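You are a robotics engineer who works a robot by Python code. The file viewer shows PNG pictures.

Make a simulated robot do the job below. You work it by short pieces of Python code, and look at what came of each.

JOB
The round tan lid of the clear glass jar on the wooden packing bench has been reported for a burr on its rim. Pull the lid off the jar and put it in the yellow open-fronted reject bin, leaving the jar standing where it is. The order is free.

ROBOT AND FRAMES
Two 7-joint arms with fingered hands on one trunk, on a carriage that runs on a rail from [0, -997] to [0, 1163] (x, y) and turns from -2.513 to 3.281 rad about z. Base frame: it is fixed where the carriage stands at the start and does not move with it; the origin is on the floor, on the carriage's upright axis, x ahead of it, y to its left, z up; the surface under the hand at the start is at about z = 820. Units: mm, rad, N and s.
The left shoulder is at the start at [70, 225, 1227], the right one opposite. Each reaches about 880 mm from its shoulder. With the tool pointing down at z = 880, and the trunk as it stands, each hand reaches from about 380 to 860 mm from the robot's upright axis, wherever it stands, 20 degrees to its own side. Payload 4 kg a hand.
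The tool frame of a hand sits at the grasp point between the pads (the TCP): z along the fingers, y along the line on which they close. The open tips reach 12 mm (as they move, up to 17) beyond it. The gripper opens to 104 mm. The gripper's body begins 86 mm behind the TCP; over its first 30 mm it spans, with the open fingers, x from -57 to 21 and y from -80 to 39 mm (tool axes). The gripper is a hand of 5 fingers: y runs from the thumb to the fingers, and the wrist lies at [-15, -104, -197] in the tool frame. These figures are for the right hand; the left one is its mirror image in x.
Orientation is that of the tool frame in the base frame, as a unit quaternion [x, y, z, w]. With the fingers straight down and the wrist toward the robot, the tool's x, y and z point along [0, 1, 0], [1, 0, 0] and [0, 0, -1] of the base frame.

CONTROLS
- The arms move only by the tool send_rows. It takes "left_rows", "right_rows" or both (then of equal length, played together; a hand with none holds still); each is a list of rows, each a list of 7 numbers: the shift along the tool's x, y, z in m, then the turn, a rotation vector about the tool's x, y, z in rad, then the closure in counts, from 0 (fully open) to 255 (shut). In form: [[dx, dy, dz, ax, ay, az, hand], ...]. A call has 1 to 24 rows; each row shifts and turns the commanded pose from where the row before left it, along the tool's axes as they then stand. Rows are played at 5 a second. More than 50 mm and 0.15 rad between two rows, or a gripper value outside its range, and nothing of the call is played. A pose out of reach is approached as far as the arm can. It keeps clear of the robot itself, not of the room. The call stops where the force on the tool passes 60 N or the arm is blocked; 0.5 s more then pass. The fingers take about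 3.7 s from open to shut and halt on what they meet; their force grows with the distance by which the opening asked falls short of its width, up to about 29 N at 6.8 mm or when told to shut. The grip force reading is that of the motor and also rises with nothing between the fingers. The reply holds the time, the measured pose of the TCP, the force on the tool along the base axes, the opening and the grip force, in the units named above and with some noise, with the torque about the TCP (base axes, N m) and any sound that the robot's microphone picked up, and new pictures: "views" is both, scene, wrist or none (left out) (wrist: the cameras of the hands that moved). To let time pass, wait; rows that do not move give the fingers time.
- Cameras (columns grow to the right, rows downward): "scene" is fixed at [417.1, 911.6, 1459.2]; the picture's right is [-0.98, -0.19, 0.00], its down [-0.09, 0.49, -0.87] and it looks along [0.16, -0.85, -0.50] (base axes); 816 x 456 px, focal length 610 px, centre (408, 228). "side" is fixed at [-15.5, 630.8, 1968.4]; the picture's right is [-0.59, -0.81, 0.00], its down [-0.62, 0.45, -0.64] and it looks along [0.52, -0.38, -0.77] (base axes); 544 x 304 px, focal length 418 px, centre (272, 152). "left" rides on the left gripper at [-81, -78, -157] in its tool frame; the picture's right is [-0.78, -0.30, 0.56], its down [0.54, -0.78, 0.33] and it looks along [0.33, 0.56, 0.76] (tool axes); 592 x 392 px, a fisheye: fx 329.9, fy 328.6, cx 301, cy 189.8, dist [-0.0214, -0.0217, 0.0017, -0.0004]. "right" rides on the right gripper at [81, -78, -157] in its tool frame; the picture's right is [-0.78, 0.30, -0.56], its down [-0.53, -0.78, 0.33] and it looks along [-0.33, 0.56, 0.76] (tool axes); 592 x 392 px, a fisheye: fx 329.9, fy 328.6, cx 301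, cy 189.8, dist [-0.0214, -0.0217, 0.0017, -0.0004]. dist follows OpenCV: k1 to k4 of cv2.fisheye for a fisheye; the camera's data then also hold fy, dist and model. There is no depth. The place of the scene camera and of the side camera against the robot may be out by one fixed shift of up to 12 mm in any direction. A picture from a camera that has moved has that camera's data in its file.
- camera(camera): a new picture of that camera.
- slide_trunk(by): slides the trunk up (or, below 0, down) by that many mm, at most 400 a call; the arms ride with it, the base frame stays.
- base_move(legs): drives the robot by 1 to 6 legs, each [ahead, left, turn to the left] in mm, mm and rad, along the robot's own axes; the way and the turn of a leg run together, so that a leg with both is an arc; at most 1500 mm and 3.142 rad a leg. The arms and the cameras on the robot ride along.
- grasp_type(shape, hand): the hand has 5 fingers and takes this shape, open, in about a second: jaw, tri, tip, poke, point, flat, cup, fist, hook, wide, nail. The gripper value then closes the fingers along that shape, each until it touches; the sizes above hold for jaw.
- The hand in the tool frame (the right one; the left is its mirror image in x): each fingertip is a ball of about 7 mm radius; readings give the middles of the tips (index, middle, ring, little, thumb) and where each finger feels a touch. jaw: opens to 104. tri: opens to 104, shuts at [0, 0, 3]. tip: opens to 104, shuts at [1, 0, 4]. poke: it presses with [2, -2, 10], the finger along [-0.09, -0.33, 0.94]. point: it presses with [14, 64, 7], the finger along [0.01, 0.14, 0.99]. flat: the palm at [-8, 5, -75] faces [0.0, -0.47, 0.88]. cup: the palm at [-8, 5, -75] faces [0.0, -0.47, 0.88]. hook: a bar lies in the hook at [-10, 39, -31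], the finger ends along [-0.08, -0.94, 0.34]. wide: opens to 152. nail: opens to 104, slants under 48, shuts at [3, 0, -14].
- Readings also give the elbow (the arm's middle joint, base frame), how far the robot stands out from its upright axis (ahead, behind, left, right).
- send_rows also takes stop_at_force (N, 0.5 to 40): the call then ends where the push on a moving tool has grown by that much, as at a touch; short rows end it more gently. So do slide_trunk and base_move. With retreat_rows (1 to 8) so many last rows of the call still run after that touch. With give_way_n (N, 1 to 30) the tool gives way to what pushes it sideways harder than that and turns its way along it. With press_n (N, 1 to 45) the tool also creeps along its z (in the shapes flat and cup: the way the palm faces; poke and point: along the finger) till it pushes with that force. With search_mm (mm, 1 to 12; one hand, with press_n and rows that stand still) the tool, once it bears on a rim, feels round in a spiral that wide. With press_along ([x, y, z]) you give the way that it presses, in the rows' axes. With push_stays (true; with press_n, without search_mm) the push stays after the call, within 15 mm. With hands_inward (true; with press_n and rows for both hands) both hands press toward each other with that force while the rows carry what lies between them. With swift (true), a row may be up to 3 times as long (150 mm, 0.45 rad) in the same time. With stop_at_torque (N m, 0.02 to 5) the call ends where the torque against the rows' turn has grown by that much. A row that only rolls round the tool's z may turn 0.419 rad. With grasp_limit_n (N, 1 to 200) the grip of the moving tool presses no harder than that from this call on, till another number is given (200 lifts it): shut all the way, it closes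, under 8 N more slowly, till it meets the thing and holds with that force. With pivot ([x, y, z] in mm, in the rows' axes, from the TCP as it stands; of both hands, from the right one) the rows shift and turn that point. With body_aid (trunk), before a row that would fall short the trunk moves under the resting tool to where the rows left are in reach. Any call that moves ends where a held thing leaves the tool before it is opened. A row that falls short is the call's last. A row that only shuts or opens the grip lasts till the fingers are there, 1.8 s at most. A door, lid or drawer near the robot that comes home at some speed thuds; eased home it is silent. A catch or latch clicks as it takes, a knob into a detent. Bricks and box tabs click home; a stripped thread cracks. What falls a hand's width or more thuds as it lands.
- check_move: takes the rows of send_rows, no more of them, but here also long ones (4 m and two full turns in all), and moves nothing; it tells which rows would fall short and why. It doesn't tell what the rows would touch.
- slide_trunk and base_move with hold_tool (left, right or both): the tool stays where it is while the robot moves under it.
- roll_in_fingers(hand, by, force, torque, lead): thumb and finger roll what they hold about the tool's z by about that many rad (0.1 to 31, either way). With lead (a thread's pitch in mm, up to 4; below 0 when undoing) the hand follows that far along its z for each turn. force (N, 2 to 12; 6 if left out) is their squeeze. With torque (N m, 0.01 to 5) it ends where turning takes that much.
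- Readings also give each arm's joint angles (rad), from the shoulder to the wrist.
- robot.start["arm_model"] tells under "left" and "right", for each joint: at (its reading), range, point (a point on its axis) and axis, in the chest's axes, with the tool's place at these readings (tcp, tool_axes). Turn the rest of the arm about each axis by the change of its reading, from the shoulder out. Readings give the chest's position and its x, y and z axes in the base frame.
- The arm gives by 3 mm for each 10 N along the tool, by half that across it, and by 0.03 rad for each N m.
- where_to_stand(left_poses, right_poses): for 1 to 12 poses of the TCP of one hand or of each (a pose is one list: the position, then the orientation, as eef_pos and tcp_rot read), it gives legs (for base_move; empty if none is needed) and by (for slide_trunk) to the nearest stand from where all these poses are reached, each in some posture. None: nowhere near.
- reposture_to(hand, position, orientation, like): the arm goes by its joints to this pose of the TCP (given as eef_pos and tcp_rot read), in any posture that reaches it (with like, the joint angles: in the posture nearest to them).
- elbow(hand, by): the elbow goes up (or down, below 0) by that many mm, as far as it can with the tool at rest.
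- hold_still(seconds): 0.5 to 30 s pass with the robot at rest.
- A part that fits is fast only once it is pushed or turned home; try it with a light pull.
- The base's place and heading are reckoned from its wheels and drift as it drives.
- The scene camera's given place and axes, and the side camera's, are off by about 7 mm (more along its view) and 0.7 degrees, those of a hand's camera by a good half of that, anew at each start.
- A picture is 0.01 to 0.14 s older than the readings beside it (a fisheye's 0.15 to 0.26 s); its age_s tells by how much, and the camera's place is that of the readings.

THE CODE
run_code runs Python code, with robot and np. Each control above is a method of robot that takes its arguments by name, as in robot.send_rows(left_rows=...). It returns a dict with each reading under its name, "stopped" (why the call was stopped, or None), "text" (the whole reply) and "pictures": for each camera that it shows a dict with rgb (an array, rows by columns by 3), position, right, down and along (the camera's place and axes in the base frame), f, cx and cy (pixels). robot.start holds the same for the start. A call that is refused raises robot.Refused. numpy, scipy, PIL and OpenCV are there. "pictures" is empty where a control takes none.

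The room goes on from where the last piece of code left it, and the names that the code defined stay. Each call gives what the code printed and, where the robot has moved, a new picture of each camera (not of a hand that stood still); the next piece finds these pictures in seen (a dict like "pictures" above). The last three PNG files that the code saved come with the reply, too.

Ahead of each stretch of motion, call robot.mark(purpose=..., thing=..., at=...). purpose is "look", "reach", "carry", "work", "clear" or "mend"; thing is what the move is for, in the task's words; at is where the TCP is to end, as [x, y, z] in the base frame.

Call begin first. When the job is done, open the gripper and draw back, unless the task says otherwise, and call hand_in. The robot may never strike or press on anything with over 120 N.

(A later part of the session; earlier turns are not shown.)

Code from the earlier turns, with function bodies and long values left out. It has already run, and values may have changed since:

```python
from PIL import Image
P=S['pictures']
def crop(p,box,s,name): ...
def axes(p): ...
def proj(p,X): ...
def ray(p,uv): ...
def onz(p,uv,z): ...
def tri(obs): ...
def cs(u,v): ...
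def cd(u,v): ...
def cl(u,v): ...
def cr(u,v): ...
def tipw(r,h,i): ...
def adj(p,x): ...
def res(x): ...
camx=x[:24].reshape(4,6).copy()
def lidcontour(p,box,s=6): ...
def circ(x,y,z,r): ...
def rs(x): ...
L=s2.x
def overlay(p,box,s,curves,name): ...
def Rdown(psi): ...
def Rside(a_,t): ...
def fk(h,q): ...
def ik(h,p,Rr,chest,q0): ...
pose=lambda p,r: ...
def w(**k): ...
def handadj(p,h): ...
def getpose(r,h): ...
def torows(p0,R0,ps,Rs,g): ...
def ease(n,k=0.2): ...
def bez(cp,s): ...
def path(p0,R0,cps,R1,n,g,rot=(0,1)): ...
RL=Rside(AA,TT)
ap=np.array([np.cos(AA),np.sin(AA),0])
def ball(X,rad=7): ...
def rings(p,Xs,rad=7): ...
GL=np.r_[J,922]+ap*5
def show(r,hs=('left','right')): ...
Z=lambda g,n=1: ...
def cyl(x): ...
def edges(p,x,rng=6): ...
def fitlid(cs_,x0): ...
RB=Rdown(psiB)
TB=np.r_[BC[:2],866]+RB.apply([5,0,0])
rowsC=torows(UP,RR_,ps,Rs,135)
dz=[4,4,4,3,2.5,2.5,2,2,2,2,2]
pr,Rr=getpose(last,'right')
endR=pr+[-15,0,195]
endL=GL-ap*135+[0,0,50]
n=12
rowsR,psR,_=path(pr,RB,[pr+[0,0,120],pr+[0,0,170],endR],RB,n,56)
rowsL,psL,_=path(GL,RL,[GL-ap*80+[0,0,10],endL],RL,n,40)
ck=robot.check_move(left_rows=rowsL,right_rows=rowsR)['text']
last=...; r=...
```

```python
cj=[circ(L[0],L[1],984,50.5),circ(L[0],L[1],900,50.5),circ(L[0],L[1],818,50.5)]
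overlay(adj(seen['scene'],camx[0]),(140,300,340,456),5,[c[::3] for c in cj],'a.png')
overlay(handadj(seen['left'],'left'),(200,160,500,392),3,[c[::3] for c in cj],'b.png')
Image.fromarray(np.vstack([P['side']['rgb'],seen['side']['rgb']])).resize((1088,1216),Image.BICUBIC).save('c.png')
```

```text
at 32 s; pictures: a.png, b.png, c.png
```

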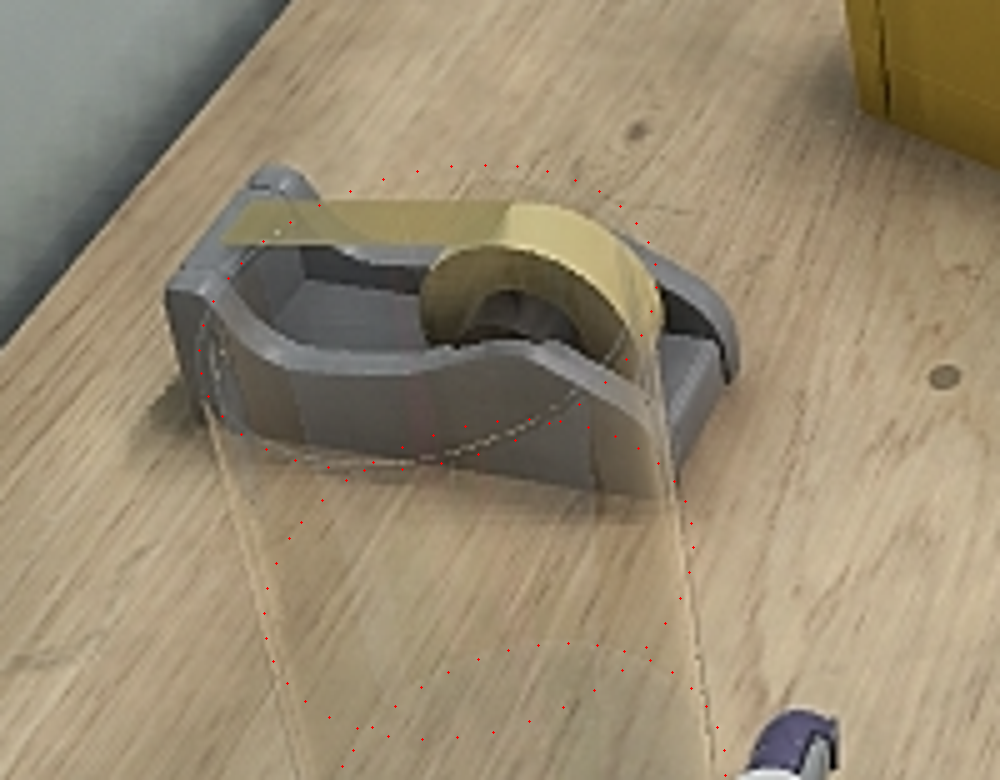

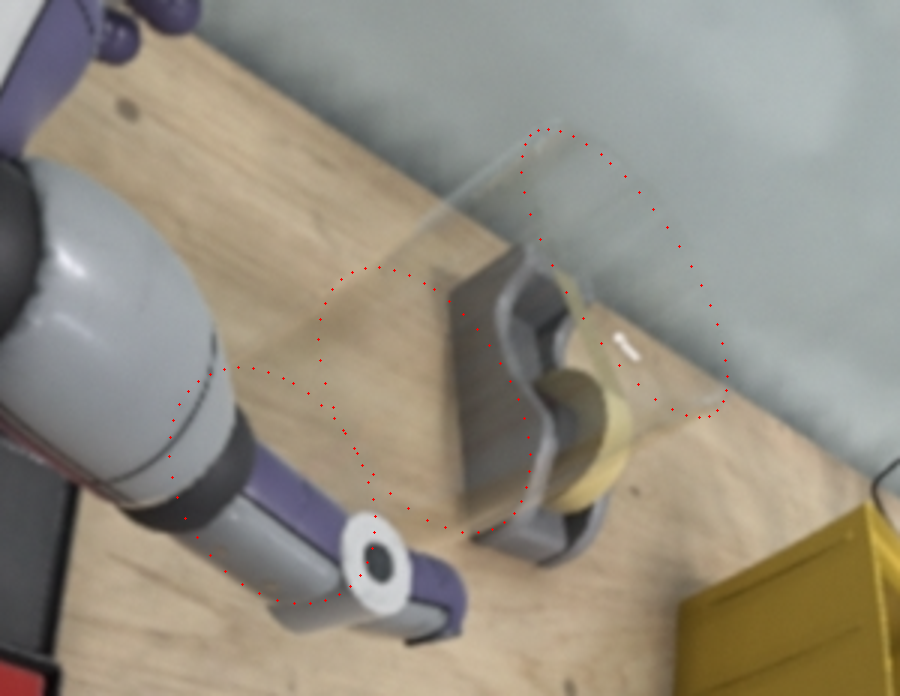

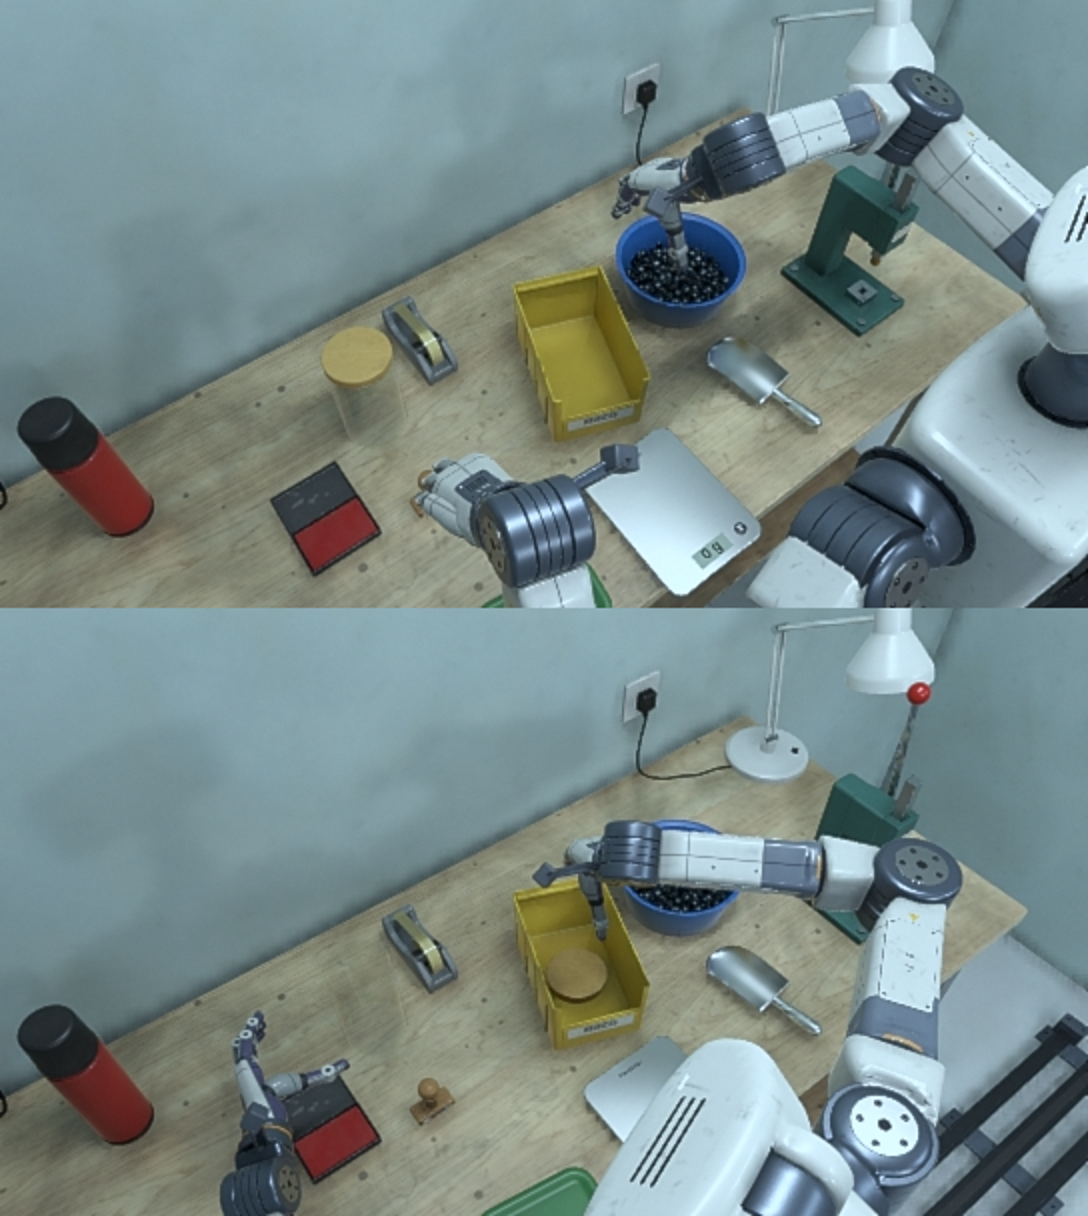

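Request:
hand_in()

```text
Handed in.
```

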